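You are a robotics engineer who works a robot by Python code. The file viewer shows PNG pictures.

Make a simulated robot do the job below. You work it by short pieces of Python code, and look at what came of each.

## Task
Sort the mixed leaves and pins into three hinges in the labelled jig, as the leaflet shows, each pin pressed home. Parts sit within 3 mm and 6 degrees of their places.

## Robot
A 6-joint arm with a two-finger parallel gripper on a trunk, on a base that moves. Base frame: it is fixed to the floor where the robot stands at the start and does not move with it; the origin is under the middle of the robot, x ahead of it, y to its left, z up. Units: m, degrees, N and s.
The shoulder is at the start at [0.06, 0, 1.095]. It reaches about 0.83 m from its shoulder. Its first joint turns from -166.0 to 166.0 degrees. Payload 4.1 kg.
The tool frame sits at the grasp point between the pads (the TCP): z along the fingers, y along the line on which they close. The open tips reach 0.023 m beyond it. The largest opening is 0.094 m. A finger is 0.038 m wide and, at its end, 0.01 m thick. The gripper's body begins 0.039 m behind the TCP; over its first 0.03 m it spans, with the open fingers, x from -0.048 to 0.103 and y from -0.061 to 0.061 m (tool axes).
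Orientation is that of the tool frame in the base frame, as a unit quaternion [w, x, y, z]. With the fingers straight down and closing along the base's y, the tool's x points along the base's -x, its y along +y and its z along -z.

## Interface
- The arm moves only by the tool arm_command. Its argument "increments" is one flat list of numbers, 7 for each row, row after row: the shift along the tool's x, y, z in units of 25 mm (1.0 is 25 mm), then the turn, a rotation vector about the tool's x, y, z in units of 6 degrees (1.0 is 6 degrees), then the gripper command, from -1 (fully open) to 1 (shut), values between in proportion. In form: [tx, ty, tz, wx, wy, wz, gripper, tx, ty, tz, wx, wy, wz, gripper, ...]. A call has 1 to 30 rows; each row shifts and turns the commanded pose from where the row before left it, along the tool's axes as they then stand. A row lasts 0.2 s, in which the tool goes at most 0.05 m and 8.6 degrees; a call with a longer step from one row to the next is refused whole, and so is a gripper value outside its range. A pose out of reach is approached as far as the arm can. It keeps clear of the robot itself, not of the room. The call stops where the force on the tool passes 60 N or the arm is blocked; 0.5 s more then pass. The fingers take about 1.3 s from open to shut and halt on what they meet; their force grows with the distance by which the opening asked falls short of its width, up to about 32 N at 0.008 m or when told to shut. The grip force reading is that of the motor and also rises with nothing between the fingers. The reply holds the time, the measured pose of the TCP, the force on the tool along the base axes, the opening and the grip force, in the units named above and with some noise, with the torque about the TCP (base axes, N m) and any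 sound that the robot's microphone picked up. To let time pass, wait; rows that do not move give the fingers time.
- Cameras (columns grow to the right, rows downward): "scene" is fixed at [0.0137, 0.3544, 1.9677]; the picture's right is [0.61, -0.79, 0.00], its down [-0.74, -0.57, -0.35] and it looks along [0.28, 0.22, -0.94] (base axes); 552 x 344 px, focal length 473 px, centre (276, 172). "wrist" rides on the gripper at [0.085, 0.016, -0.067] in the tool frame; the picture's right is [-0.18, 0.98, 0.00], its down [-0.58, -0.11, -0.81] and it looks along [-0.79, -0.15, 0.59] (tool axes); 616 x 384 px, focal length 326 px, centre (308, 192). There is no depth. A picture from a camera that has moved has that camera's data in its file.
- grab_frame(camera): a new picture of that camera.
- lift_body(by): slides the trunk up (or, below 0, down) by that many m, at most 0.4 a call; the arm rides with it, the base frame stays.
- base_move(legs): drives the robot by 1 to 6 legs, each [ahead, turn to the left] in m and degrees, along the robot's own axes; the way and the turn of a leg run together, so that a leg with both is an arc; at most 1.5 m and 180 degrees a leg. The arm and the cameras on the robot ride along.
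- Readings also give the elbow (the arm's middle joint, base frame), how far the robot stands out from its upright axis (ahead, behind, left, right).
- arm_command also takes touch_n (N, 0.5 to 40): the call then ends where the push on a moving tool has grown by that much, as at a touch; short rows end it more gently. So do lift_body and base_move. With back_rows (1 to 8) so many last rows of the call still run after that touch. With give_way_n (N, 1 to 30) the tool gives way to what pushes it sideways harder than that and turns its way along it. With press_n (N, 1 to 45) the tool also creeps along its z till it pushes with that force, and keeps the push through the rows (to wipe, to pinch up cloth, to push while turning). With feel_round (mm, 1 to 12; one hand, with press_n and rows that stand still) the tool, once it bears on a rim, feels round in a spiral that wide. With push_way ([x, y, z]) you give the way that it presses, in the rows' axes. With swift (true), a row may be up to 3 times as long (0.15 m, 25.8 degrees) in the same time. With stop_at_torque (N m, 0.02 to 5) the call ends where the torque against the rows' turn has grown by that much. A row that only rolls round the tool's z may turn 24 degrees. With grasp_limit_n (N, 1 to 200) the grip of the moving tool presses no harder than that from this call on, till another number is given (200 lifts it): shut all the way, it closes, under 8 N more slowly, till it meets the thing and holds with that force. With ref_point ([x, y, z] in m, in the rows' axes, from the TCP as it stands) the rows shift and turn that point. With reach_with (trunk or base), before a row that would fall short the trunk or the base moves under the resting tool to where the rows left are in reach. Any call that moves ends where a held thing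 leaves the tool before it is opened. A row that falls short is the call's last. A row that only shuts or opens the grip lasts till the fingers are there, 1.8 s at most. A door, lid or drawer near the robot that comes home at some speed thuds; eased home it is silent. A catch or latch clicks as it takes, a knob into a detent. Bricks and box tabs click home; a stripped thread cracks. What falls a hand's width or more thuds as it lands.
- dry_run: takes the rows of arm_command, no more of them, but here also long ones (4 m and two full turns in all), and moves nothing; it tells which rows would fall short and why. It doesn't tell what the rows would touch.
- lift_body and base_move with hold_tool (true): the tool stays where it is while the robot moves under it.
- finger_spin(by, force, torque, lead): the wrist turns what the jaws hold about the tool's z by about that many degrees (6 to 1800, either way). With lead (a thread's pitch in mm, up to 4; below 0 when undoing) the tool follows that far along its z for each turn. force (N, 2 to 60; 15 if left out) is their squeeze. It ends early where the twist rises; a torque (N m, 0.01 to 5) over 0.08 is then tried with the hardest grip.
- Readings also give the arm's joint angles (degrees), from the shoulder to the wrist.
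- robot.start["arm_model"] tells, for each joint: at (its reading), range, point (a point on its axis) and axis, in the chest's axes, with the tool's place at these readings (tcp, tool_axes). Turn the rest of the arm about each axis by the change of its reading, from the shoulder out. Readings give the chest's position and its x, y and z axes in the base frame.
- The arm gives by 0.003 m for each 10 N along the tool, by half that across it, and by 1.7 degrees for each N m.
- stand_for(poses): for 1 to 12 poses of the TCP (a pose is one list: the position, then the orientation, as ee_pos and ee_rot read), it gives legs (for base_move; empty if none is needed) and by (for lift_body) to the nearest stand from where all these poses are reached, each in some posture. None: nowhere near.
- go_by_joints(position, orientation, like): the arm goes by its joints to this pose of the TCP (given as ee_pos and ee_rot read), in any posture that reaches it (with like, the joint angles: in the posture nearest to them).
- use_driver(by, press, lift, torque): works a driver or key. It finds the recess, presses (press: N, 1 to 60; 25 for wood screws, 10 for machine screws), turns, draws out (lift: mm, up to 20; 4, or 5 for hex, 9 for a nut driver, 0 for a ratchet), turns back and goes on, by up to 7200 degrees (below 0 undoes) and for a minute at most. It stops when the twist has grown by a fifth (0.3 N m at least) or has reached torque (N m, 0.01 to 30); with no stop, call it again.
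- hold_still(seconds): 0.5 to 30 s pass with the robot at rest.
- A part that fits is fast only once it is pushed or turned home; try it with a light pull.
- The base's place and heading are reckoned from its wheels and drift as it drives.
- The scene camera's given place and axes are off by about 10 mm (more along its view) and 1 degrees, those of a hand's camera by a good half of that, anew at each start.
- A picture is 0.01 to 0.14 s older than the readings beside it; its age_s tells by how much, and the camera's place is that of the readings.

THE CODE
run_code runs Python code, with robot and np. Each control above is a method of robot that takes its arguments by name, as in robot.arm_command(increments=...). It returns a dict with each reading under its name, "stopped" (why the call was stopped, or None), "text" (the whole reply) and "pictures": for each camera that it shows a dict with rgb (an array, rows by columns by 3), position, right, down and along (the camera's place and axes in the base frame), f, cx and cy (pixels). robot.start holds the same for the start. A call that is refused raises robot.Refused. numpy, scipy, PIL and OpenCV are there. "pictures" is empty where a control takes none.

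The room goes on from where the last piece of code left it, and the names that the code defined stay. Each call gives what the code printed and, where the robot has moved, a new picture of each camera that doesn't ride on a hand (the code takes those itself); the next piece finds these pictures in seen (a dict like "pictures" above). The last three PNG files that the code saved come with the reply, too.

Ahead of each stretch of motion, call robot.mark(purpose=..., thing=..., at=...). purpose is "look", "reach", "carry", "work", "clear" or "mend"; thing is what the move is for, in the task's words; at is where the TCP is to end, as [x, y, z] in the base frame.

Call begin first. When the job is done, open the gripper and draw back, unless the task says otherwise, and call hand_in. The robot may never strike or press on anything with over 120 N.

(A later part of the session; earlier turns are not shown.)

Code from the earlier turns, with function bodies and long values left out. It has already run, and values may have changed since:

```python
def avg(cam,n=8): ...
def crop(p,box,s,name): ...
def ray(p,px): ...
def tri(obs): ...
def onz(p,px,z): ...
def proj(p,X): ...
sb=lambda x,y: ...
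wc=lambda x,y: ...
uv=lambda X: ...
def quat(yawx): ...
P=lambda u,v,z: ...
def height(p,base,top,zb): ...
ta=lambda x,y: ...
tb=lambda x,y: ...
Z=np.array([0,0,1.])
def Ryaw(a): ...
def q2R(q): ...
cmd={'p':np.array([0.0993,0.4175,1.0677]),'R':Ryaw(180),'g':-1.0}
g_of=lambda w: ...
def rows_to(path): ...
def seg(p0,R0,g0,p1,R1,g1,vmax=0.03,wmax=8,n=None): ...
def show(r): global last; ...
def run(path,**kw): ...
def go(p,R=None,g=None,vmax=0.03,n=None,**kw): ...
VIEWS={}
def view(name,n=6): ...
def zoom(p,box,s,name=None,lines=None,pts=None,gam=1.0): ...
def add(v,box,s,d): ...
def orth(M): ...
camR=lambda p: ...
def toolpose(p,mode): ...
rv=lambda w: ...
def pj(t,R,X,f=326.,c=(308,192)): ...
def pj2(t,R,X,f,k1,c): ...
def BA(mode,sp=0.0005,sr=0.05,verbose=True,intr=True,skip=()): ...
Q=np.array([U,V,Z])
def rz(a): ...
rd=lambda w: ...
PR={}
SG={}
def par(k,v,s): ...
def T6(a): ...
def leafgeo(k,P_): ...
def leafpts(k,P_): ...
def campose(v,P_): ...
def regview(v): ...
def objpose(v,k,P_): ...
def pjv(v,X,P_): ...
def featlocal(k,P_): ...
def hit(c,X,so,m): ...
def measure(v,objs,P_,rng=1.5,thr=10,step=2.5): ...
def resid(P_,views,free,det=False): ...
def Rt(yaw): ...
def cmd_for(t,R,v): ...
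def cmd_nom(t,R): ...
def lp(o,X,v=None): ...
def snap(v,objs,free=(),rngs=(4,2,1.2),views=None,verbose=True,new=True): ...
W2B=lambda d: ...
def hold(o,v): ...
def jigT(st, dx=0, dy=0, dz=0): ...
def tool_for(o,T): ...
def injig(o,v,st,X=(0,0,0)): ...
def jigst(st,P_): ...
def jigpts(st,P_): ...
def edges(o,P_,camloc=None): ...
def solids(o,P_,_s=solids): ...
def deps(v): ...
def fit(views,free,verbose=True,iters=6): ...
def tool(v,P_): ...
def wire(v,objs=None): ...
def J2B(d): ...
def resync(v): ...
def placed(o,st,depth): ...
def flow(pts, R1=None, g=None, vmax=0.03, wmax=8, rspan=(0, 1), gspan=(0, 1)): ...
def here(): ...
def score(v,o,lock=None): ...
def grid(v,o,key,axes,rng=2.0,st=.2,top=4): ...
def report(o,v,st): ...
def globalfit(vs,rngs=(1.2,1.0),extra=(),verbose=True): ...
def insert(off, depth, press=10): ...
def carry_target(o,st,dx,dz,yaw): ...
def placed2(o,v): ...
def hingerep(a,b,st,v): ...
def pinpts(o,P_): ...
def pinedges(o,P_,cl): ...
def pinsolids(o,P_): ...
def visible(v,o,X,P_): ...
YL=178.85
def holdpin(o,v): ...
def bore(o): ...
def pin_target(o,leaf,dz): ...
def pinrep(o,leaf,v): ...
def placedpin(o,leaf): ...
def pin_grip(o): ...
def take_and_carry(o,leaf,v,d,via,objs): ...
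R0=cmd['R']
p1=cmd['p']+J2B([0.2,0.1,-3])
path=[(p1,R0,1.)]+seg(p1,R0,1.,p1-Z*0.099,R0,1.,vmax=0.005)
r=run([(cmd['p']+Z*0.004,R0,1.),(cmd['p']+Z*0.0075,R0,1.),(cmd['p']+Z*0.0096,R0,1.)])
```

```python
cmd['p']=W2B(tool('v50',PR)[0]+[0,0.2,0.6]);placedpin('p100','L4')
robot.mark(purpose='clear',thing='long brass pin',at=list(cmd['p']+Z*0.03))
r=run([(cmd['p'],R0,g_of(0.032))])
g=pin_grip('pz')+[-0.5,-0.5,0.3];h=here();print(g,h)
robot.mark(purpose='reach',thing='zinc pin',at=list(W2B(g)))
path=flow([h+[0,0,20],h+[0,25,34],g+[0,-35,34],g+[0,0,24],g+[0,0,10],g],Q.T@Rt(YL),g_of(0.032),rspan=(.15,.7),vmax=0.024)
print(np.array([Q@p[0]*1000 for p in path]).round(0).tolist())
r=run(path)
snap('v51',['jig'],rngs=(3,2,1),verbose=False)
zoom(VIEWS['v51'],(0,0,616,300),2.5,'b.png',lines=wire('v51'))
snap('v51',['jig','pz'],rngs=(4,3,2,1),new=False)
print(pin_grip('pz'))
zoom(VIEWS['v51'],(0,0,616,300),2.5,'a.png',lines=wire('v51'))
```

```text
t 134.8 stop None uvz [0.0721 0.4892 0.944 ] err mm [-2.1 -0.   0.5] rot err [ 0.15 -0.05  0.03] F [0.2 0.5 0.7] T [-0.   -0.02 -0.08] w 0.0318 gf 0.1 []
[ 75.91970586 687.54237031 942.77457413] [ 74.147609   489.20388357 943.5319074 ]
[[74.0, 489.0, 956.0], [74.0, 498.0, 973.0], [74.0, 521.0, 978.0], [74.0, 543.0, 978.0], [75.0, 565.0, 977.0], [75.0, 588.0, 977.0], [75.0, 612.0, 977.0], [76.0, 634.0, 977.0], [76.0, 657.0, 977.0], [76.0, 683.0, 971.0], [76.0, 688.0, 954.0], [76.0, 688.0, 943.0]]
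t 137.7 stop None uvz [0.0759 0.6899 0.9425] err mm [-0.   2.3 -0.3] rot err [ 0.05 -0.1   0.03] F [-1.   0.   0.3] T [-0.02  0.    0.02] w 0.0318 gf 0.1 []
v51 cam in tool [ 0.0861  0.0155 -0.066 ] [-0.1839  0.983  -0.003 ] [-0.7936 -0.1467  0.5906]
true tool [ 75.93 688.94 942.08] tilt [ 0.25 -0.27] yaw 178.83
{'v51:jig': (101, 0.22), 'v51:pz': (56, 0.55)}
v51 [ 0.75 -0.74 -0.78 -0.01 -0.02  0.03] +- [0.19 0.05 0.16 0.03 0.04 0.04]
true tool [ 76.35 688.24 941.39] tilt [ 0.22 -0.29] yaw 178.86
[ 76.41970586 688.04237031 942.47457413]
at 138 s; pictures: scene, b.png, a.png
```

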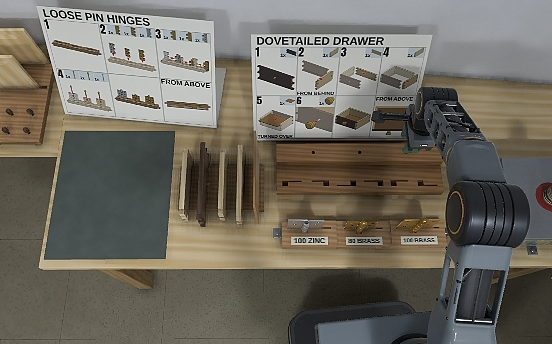

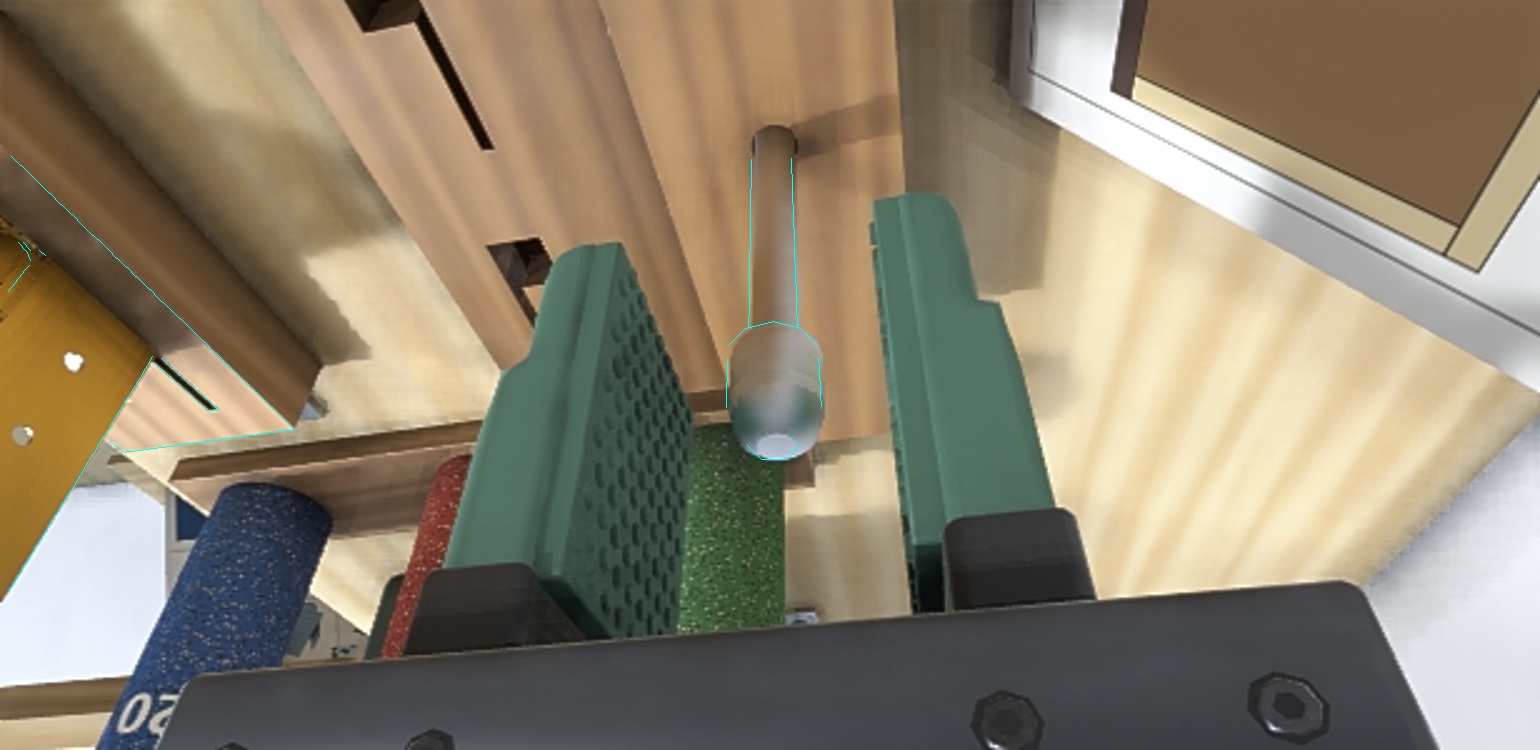

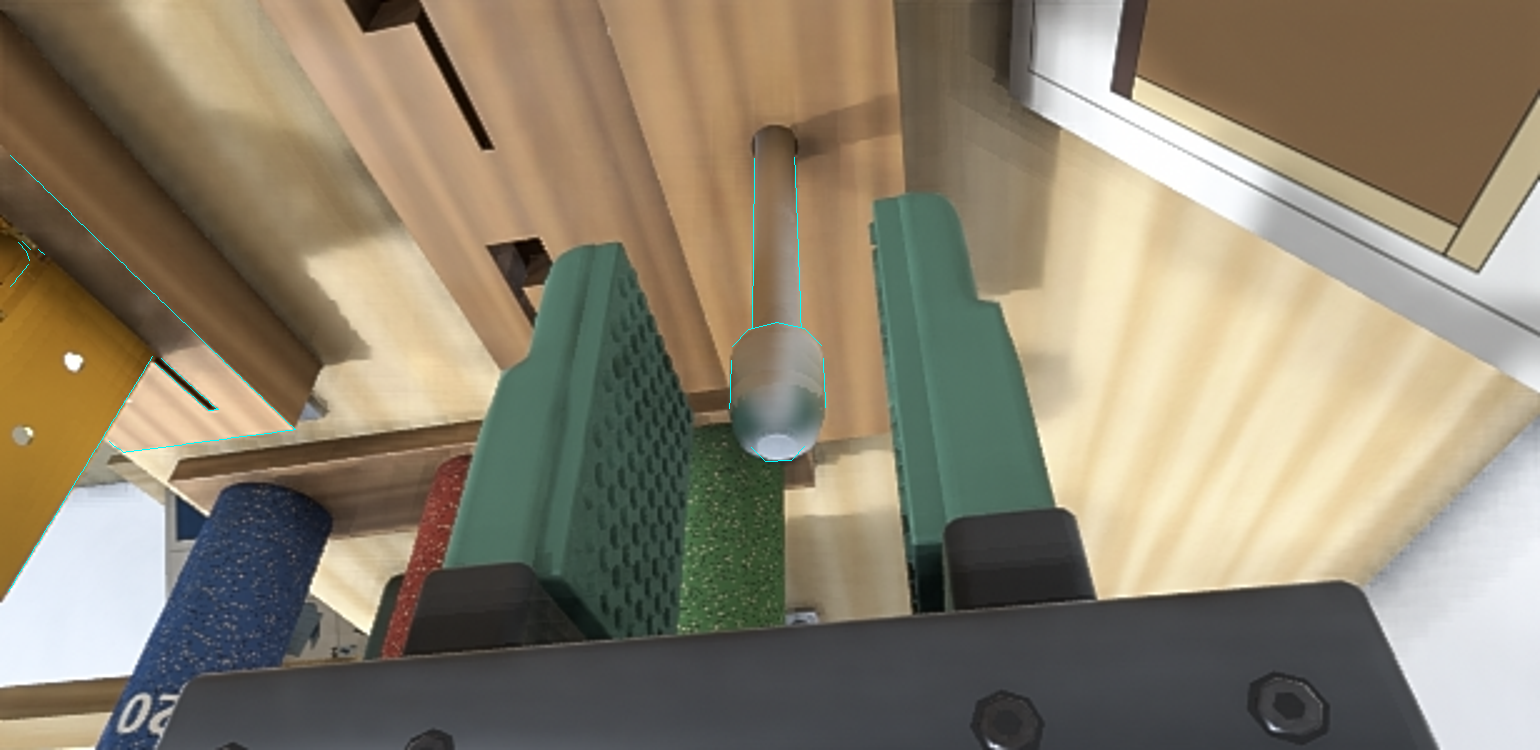

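```python
r=take_and_carry('pz','L6','v52',[0,0,1.2],lambda h,e:[h+[-26,-19,80],e+[45,32,4]],['jig'])
snap('v53',['jig','L2','L5'],rngs=(3,2,1))
zoom(VIEWS['v53'],(0,0,616,300),2.5,'a.png',lines=wire('v53'))
zoom(VIEWS['v53'],(250,0,370,200),6,'b.png',lines=wire('v53'))
zoom(VIEWS['v53'],(270,0,350,90),12,'c.png')
```

```text
t 138.5 stop None uvz [0.0733 0.6882 0.9448] err mm [-2.6  0.6  0.8] rot err [ 0.15 -0.05  0.03] F [-0.2 -0.1  0.3] T [-0.01  0.01  0.01] w 0.013 gf 31.9 []
v52 cam in tool [ 0.0849  0.0154 -0.0665] [-0.184   0.9829 -0.0008] [-0.7931 -0.148   0.5908]
true tool [ 74.83 688.02 944.4 ] tilt [ 0.21 -0.2 ] yaw 178.83
in hand from rack [ -8.5    0.05 -27.75] [ 0.33 -0.17]
[-197.31980259  493.51503162 1052.49325348]
[[76.0, 688.0, 956.0], [76.0, 688.0, 982.0], [73.0, 685.0, 1004.0], [55.0, 672.0, 1022.0], [37.0, 660.0, 1029.0], [19.0, 647.0, 1034.0], [0.0, 633.0, 1039.0], [-20.0, 619.0, 1044.0], [-41.0, 604.0, 1047.0], [-62.0, 589.0, 1051.0], [-83.0, 574.0, 1053.0], [-105.0, 559.0, 1055.0], [-126.0, 544.0, 1056.0], [-147.0, 530.0, 1056.0], [-167.0, 515.0, 1056.0], [-187.0, 501.0, 1054.0], [-197.0, 494.0, 1052.0], [-197.0, 494.0, 1052.0]]
t 142.3 stop None uvz [-0.1975  0.4946  1.0523] err mm [-0.2  1.1 -0.2] rot err [-0.1   0.21  0.03] F [ 0.   0.5 -1. ] T [ 0.04  0.04 -0.01] w 0.0129 gf 32.1 []
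v53 cam in tool [ 0.0842  0.0167 -0.0671] [-0.1841  0.9829 -0.0006] [-0.7916 -0.1479  0.5927]
{'v53:jig': (141, 0.34), 'v53:L2': (4, 0.7)}
v53 [ 1.06  0.03  0.03 -0.   -0.04 -0.03] +- [0.25 0.19 0.29 0.05 0.05 0.04]
true tool [-196.14  494.47 1052.26] tilt [-0.02  0.18] yaw 178.79
at 142 s; pictures: scene, a.png, b.png, c.png
```

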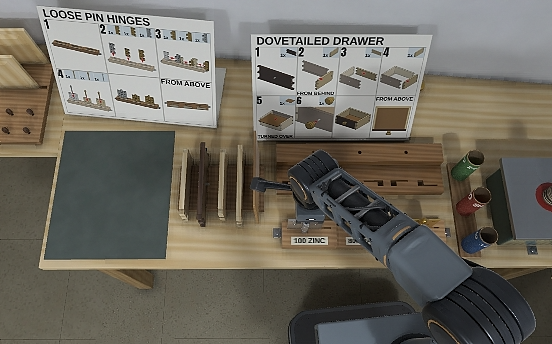

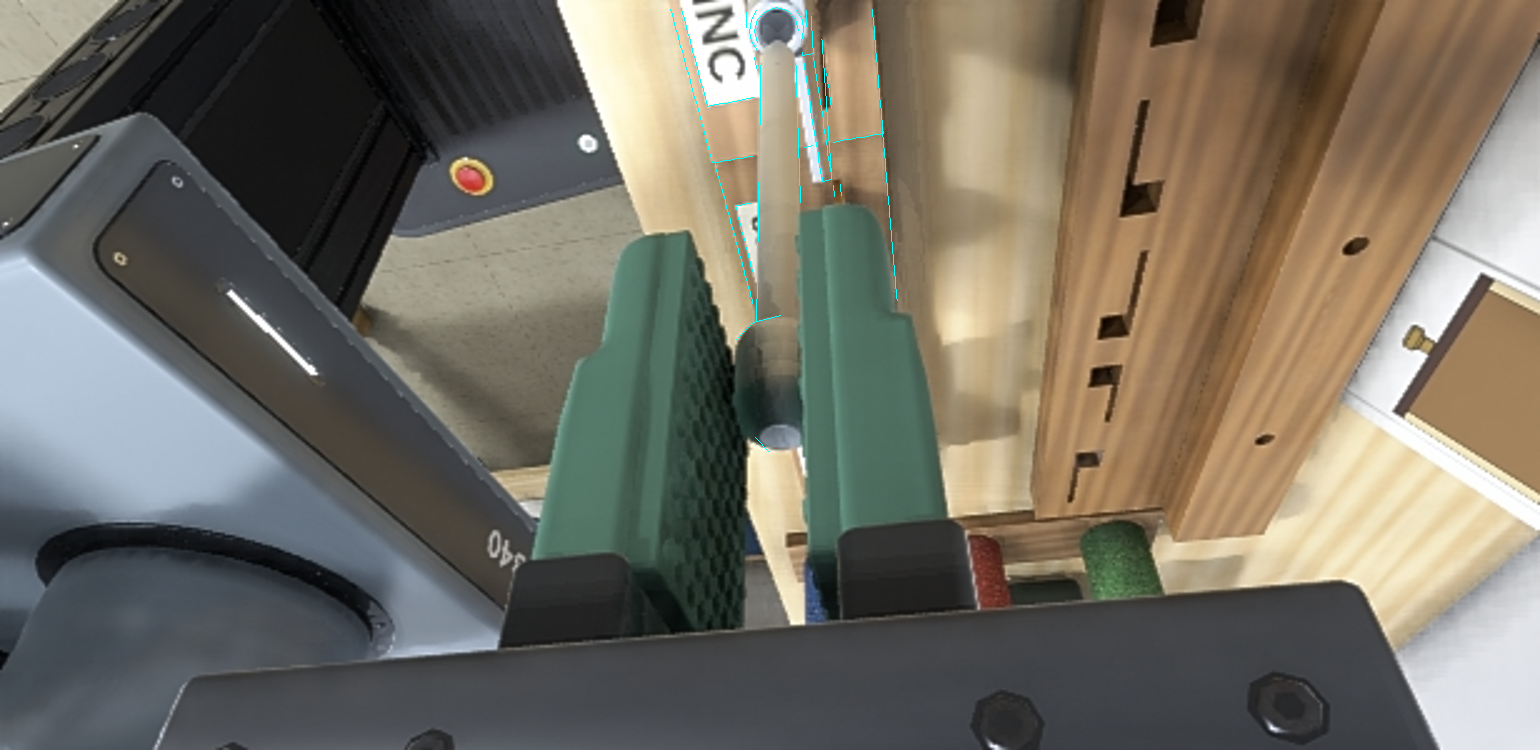

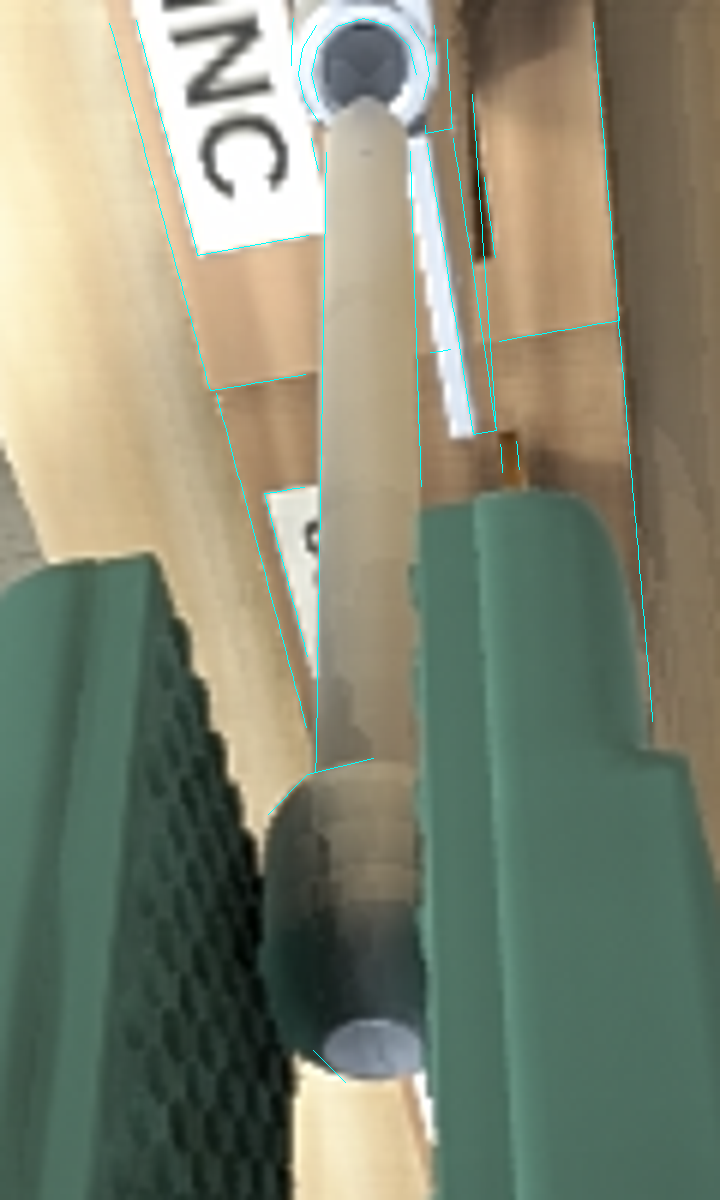

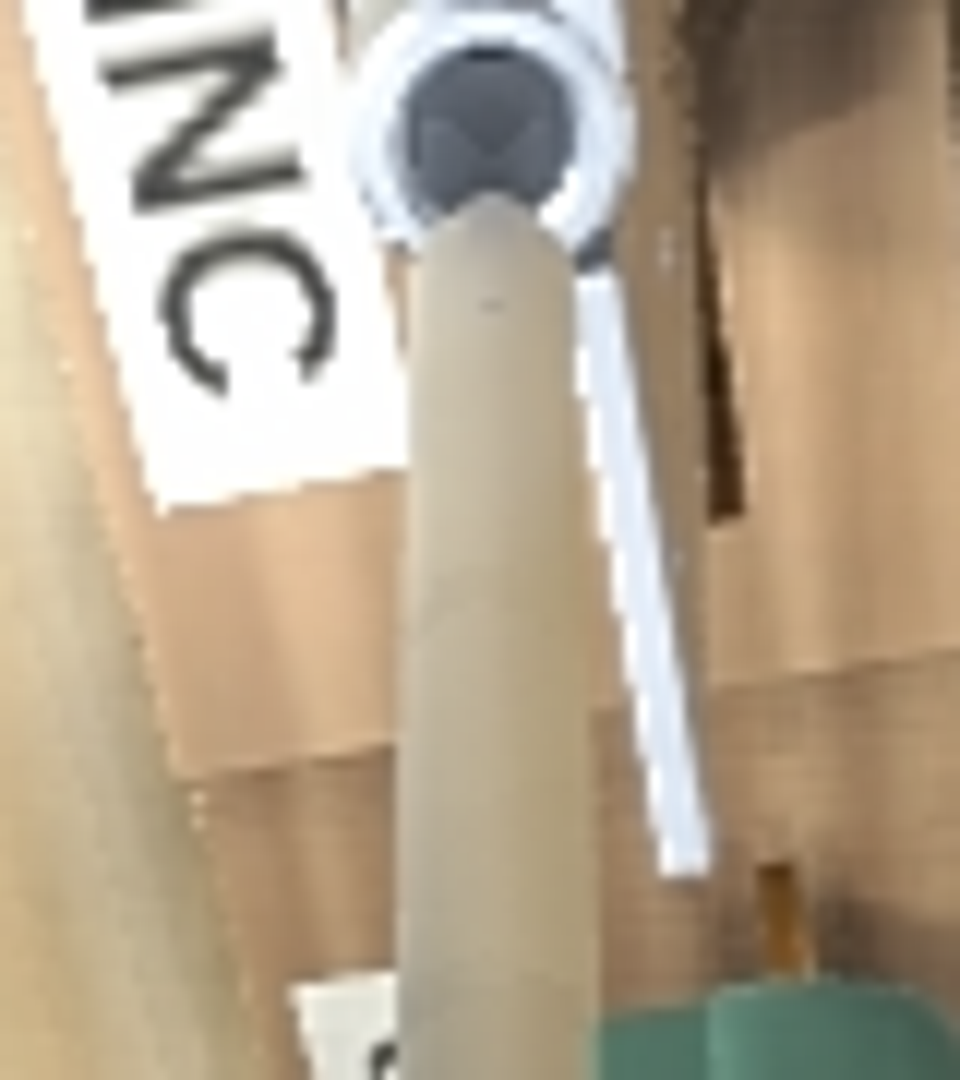

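```python
add('v53',(270,0),12,dict(L6_k3=(492,135),L3_top_out=(687,877)))
PR['L3j'][3]=1.3;SG['L3j'][0][3]=1.0
SG['L6j'][1][4]=.15;SG['hpz'][1][4]=.2;SG['hpz'][0][:3]=[-7.3,0,-26.5];PR['hpz'][:3]=[-7.3,0,-26.5]
snap('v53',['jig','L6','L3','pz'],free=['hpz','L6j','L3j'],rngs=(2,1.2,1),new=False,views=['v53'])
tip,hd=pinrep('pz','L6','v53');hingerep('L6','L3','z','v53')
```

```text
{'v53:pt': (4, 0.5), 'v53:jig': (142, 0.34), 'v53:L6': (15, 0.56), 'v53:L3': (46, 0.28), 'v53:pz': (68, 0.45)}
v53 [ 1.14  0.04 -0.01 -0.   -0.03 -0.03] +- [0.24 0.19 0.29 0.05 0.05 0.04]
hpz [ -7.33  -0.06 -26.55   0.05  -0.2    0.  ] +- [0.27 0.09 0.28 0.08 0.19 0.01]
L6j [-188.14  494.03  818.51    0.07   -0.08   -1.1 ] +- [0.26 0.39 0.29 0.24 0.13 0.7 ]
L3j [-188.49  494.86  818.4     1.72   -0.     -1.05] +- [0.3  0.32 0.2  0.16 0.14 0.28]
true tool [-196.07  494.48 1052.21] tilt [-0.02  0.19] yaw 178.79
tip from bore [-1.23  0.32  8.63] head underside [ -0.56   0.46 107.12]
L6 [[-0.11, -0.08], [-0.18, -0.14], [-0.25, -0.2]] z -18.83
L3 [[-0.48, 0.74], [-0.45, -0.76], [-0.42, -2.26]] z -18.94
at 142 s; pictures: none, as the robot has not moved
```

```python
R0=cmd['R'];p1=cmd['p']+J2B([0.9,-0.5,-3])
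path=[(p1,R0,1.)]+seg(p1,R0,1.,p1-Z*0.100,R0,1.,vmax=0.005)
r=run(path,touch_n=16)
if r['stopped']:cmd['p']=np.r_[p1[:2],r['ee_pos'][2]]
snap('v54',['jig'],rngs=(3,2,1))
pinrep('pz','L6','v54')
zoom(VIEWS['v54'],(250,20,370,220),6,'b.png',gam=1.0)
```

```text
t 146.9 stop None uvz [-0.1984  0.4928  0.9537] err mm [-1.9 -0.2  4.2] rot err [0.16 0.2  0.03] F [1.1 0.6 7.8] T [ 0.14 -0.11  0.  ] w 0.0129 gf 32.3 []
v54 cam in tool [ 0.083   0.0166 -0.0668] [-0.185   0.9827  0.0005] [-0.7925 -0.1495  0.5912]
{'v54:jig': (195, 0.23)}
v54 [-0.2   0.52  1.51 -0.   -0.02  0.08] +- [0.18 0.1  0.13 0.05 0.04 0.02]
true tool [-197.22  493.56  953.6 ] tilt [0.15 0.11] yaw 178.85
tip from bore [ -2.18  -0.24 -89.98] head underside [-1.65 -0.4   8.52]
at 147 s; pictures: scene, b.png
```

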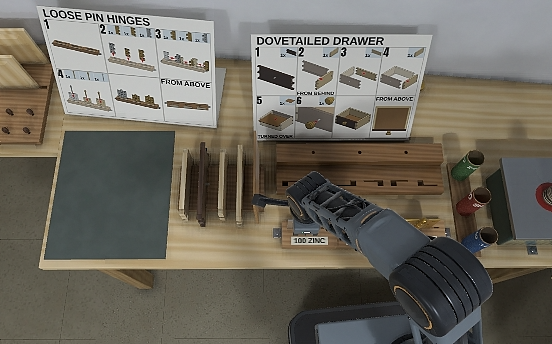

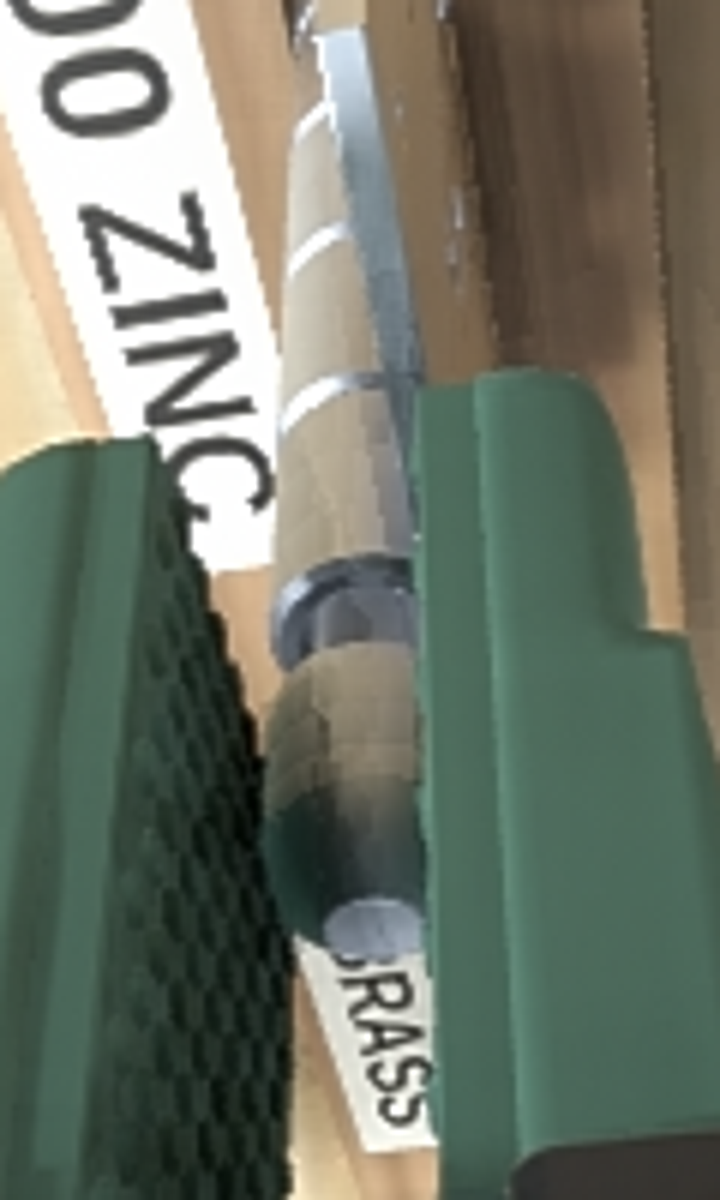

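```python
robot.mark(purpose='work',thing='press the zinc pin home',at=list(cmd['p']-Z*0.006))
p2=cmd['p']+J2B([0.9,0.2,0])
r=robot.arm_command(increments=rows_to([(p2,R0,1.)]*7),press_n=25);show(r)
cmd['p']=np.r_[p2[:2],r['ee_pos'][2]]
snap('v55',['jig'],rngs=(3,2,1))
pinrep('pz','L6','v55')
zoom(VIEWS['v55'],(250,20,370,220),6,'b.png',gam=1.0)
```

```text
t 148.6 stop None uvz [-0.1979  0.4929  0.9424] err mm [-1.5 -0.1 -7.1] rot err [0.21 0.1  0.03] F [ 1.8  1.  24.2] T [ 0.   -0.26 -0.02] w 0.0131 gf 31.9 [('heard', 'snap')]
v55 cam in tool [ 0.0854  0.0163 -0.0669] [-0.1848  0.9828 -0.001 ] [-0.7932 -0.1486  0.5906]
{'v55:jig': (196, 0.28)}
v55 [-0.13  0.79  0.37  0.    0.04  0.11] +- [0.2  0.1  0.12 0.05 0.04 0.02]
true tool [-197.34  493.86  942.63] tilt [0.28 0.01] yaw 178.89
tip from bore [  -2.1     0.36 -100.94] head underside [-1.74 -0.03 -2.44]
at 149 s; pictures: scene, b.png
```

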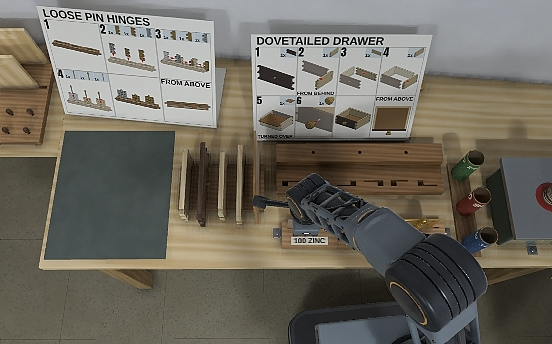

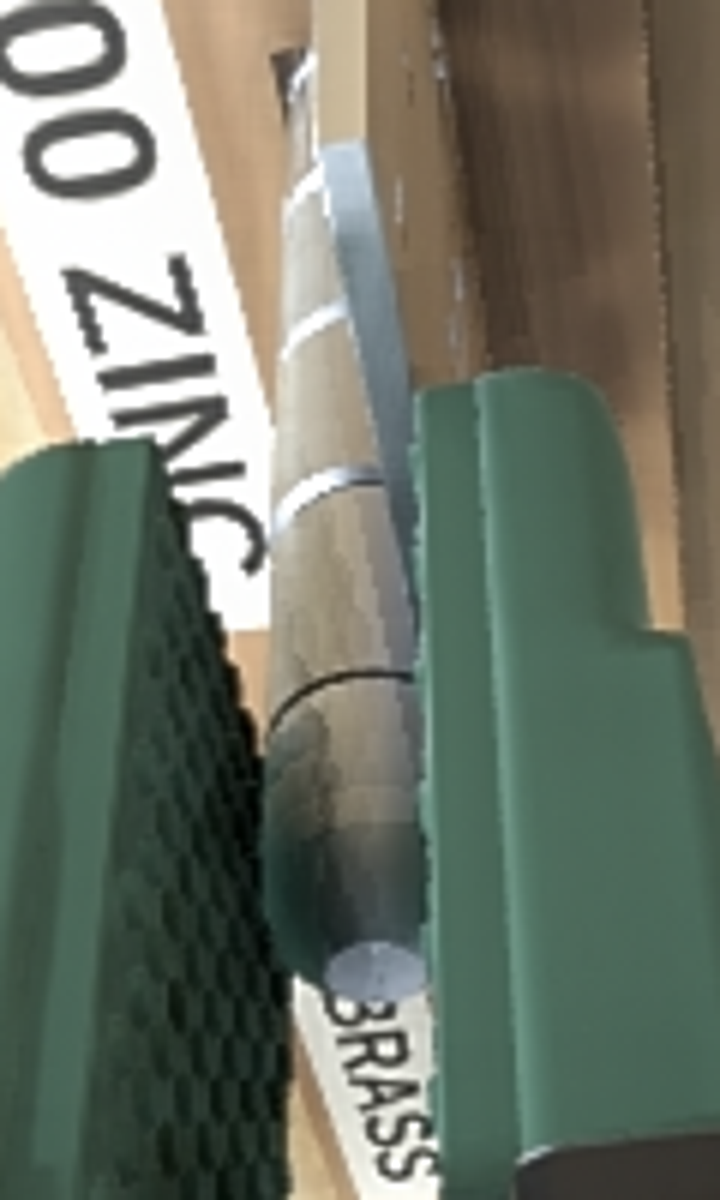

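```python
cmd['p'][2]=0.9426-0.0085
robot.mark(purpose='work',thing='light pull on the zinc pin',at=list(cmd['p']+Z*0.0095))
r=run([(cmd['p']+Z*0.004,R0,1.),(cmd['p']+Z*0.008,R0,1.),(cmd['p']+Z*0.0105,R0,1.)])
snap('v56',['jig'],rngs=(3,2,1))
pinrep('pz','L6','v56')
zoom(VIEWS['v56'],(250,20,370,220),6,'b.png',gam=1.0)
```

```text
t 149.5 stop None uvz [-0.1983  0.4934  0.9434] err mm [-2.8  0.2 -1.2] rot err [-0.2   0.16  0.03] F [ 0.4  1.8 -3.3] T [ 0.05 -0.05  0.02] w 0.0131 gf 31.8 []
v56 cam in tool [ 0.0848  0.0159 -0.0684] [-0.1831  0.9831 -0.0015] [-0.7924 -0.1467  0.5922]
{'v56:jig': (195, 0.23)}
v56 [ 0.06  0.7  -0.4  -0.   -0.03 -0.01] +- [0.2  0.1  0.12 0.05 0.04 0.02]
true tool [-197.23  494.04  943.71] tilt [-0.08  0.09] yaw 178.86
tip from bore [ -2.16  -0.26 -99.86] head underside [-1.66 -0.03 -1.36]
at 150 s; pictures: scene, b.png
```

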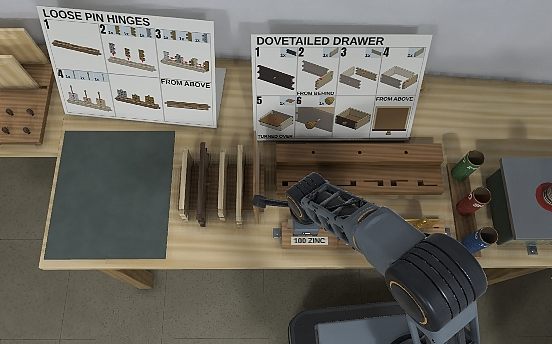

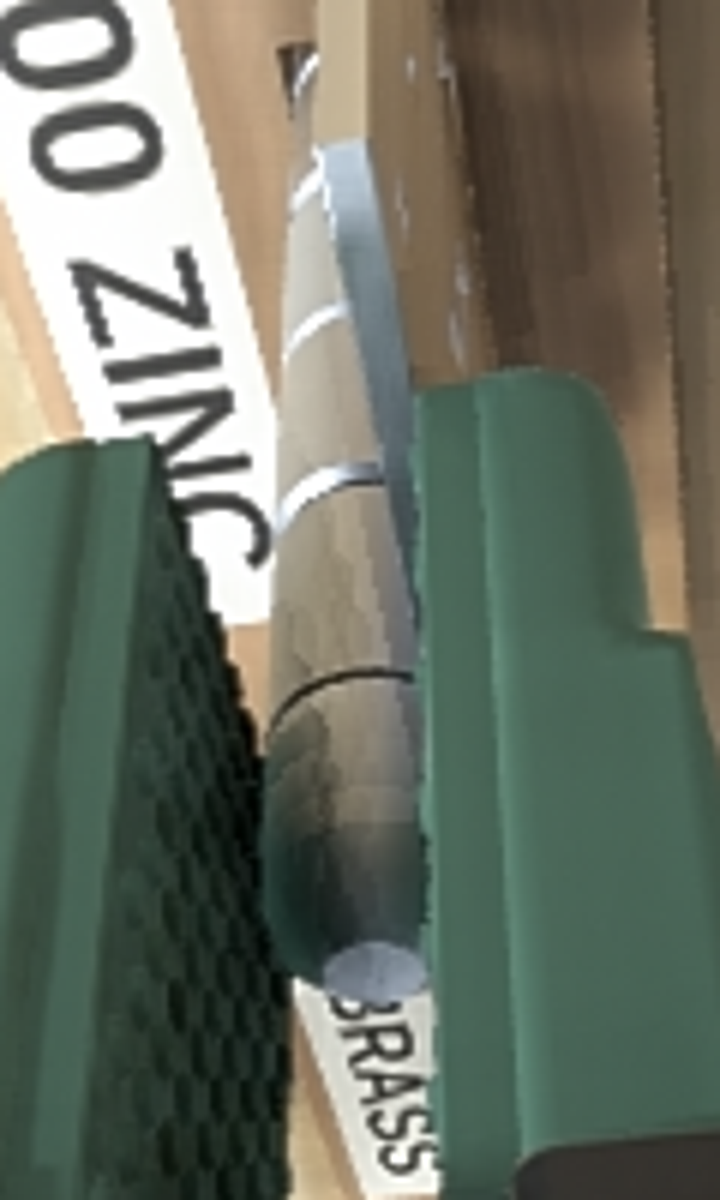

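```python
placedpin('pz','L6')
end=np.array([-255,365,1100.])
robot.mark(purpose='clear',thing='the three finished hinges',at=list(W2B(end)))
p1=cmd['p']+J2B([0.5,0,-1.8])
r=run([(p1,R0,1.),(p1,R0,g_of(0.034))])
h=here()
path=flow([h+[0,0,25],h+[-8,-20,70],end],Ryaw(172),-1.0,rspan=(.25,1),gspan=(.2,.9),vmax=0.03)
r=run(path);print(r['width'])
PR['L3j'][:]=list(PR['L6j'][:3])+[0,0,-1.1];PR['L1j'][:2]=PR['L4j'][:2];PR['L5j'][:]=list(PR['L2j'][:3])+[0,0,-1.1]
for k in('L3j','L1j','L5j'):SG[k]=(PR[k].copy(),np.array([2,2,2,2,2,2.]))
for k in('L2j','L4j','L6j','p80j','p100j','pzj'):SG[k][1][:3]=2
snap('v57',['jig'],rngs=(3,2,1))
zoom(VIEWS['v57'],(170,40,440,260),5.5,'a.png')
zoom(VIEWS['v57'],(170,40,440,260),5.5,'b.png',lines=wire('v57'))
SE=avg('scene',8);crop(SE,(265,130,465,255),8,'c.png')
```

```text
t 150.4 stop None uvz [-0.1969  0.4928  0.9433] err mm [-1.8 -0.4  0.5] rot err [-0.2   0.16  0.03] F [-0.3 -1.4 -0.2] T [0.03 0.   0.  ] w 0.0343 gf 0.1 []
t 152.7 stop None uvz [-0.2563  0.3635  1.1022] err mm [-1.3 -1.5  2.2] rot err [ 0.15  0.17 -0.15] F [ 0.2 -0.1  0. ] T [-0.01  0.01  0.01] w 0.0936 gf 0.1 []
0.0936
v57 cam in tool [ 0.0843  0.0177 -0.0662] [-0.1836  0.983   0.0014] [-0.7923 -0.1489  0.5917]
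{'v57:jig': (327, 0.27)}
v57 [-0.85  0.16  0.34 -0.01 -0.01  0.02] +- [0.17 0.24 0.29 0.04 0.04 0.02]
true tool [-256.9  364.7 1101.4] tilt [0.13 0.1 ] yaw -135.79
at 153 s; pictures: scene, a.png, b.png, c.png
```

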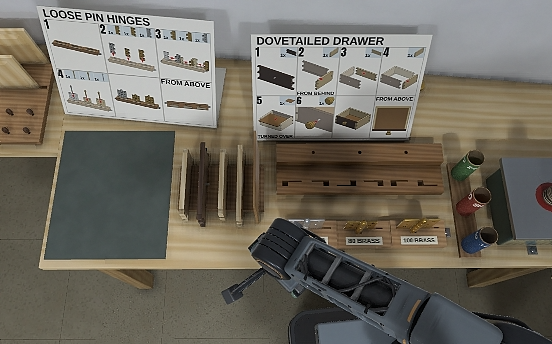

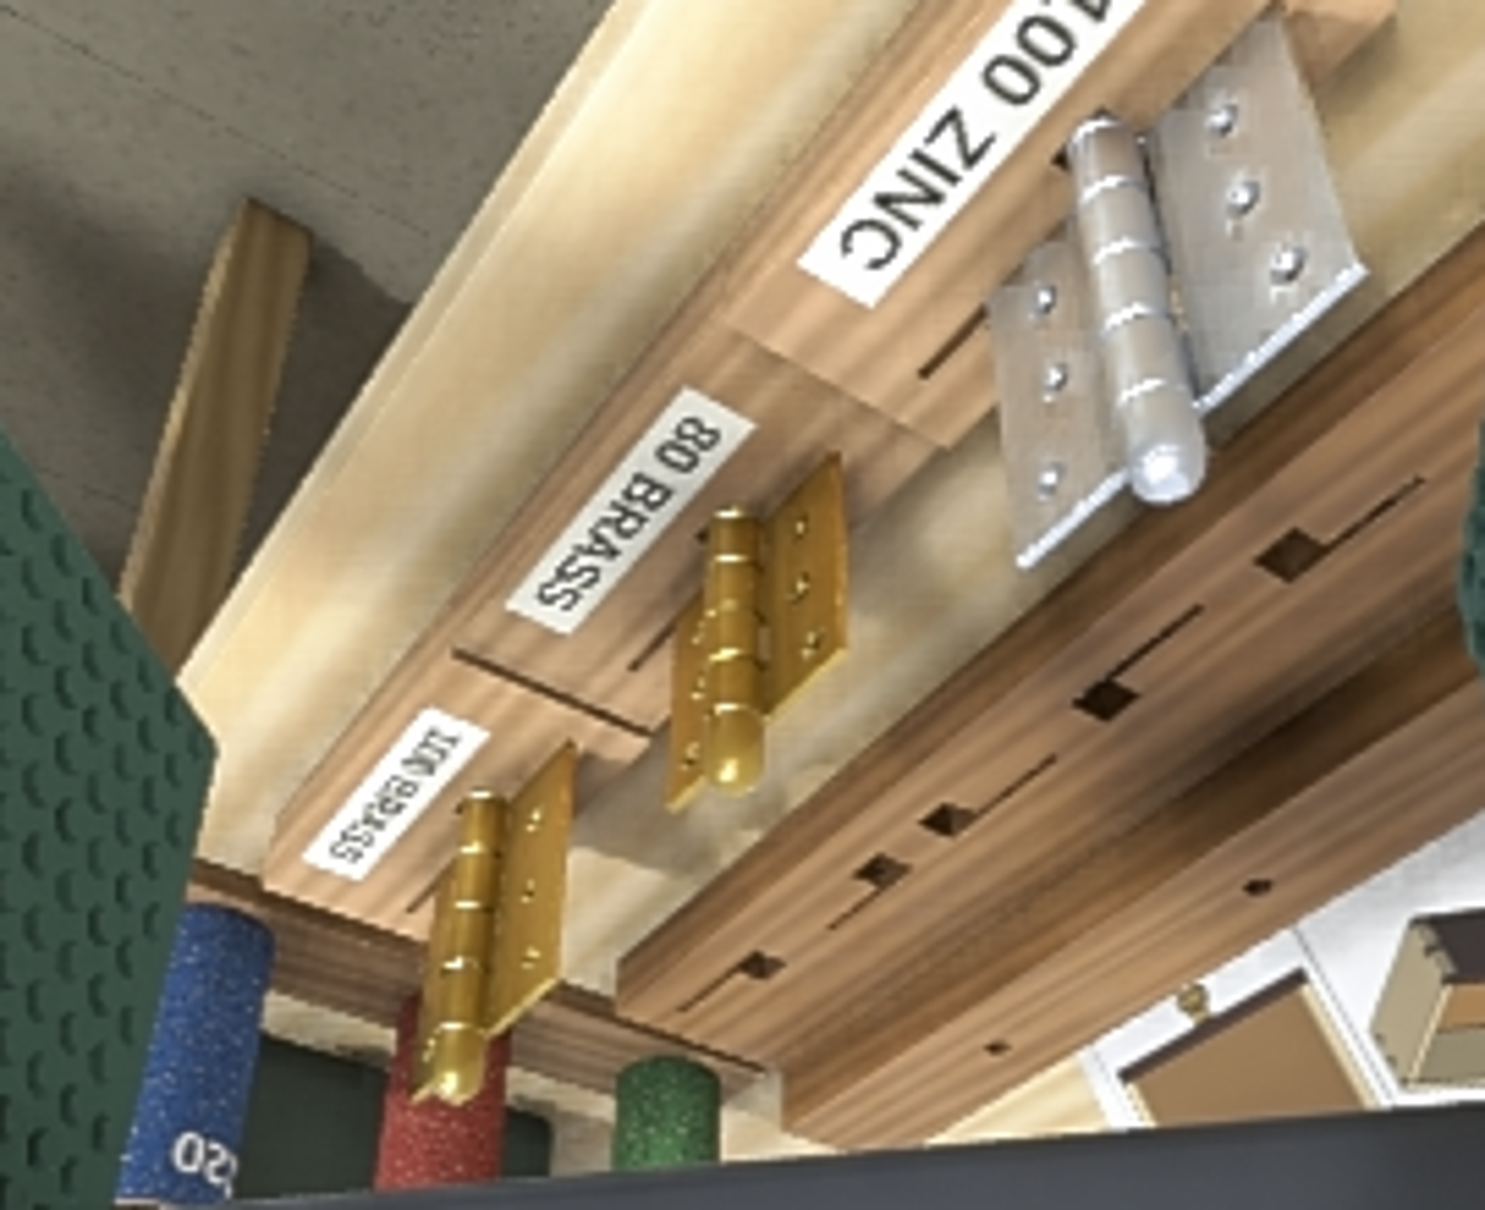

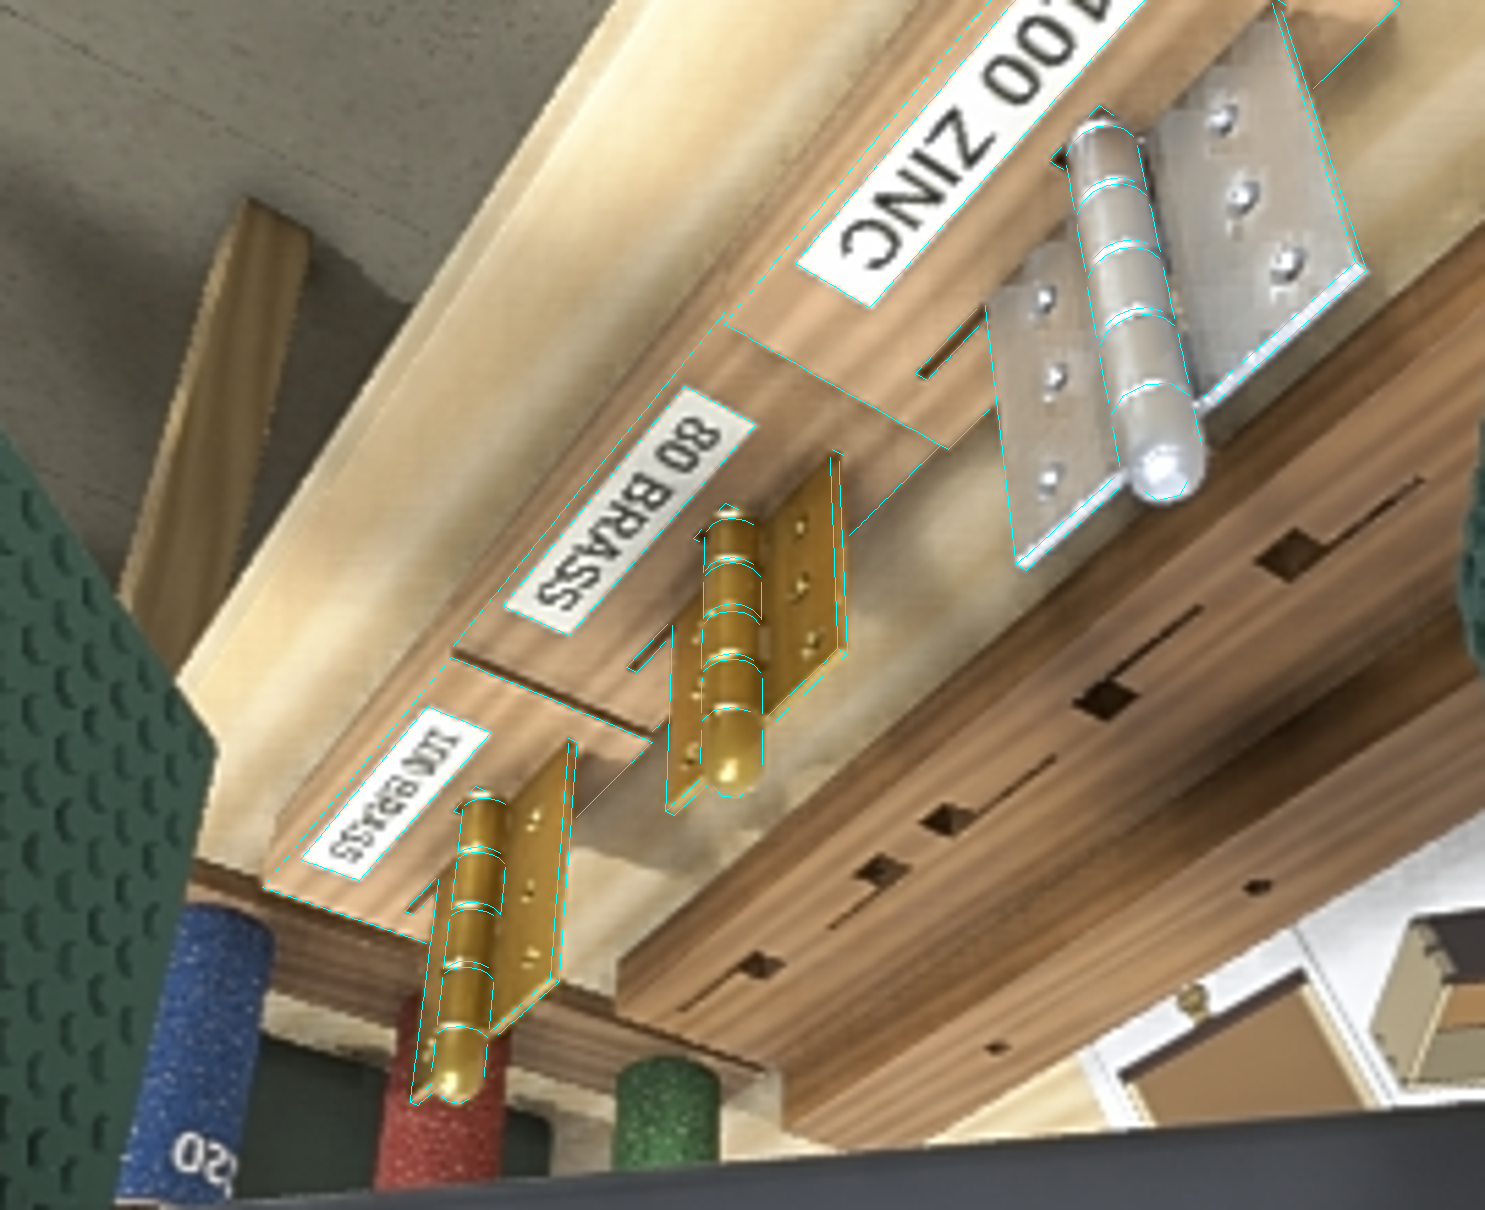

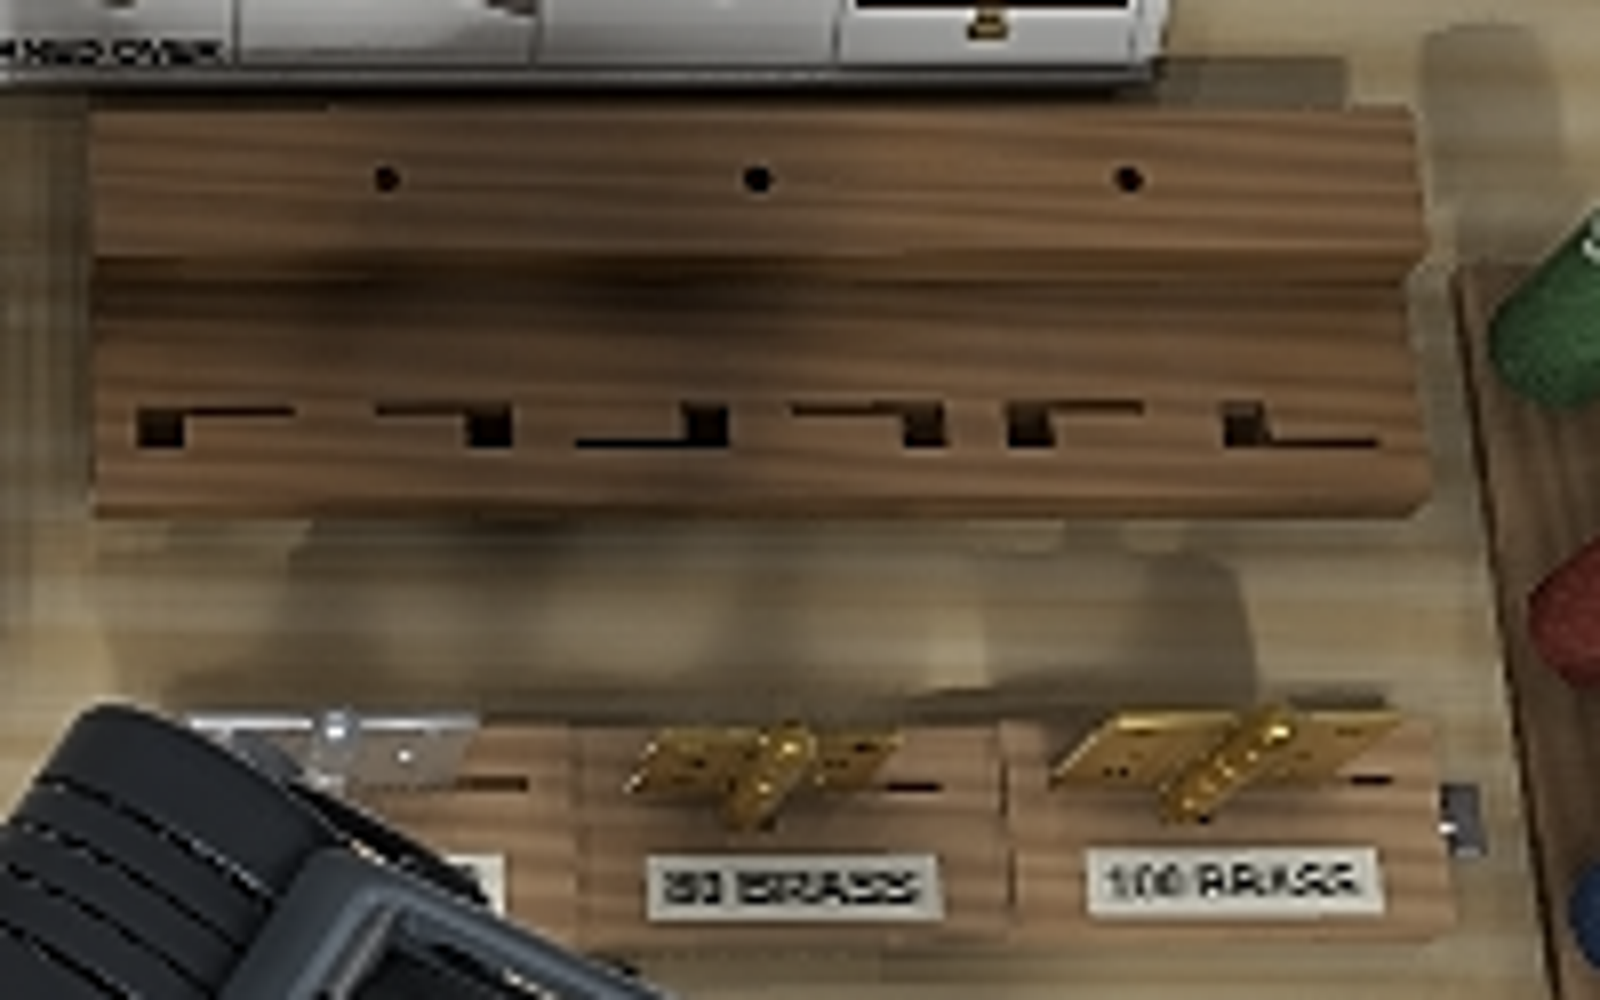

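Request:
hand_in()

```text
Handed in.
```

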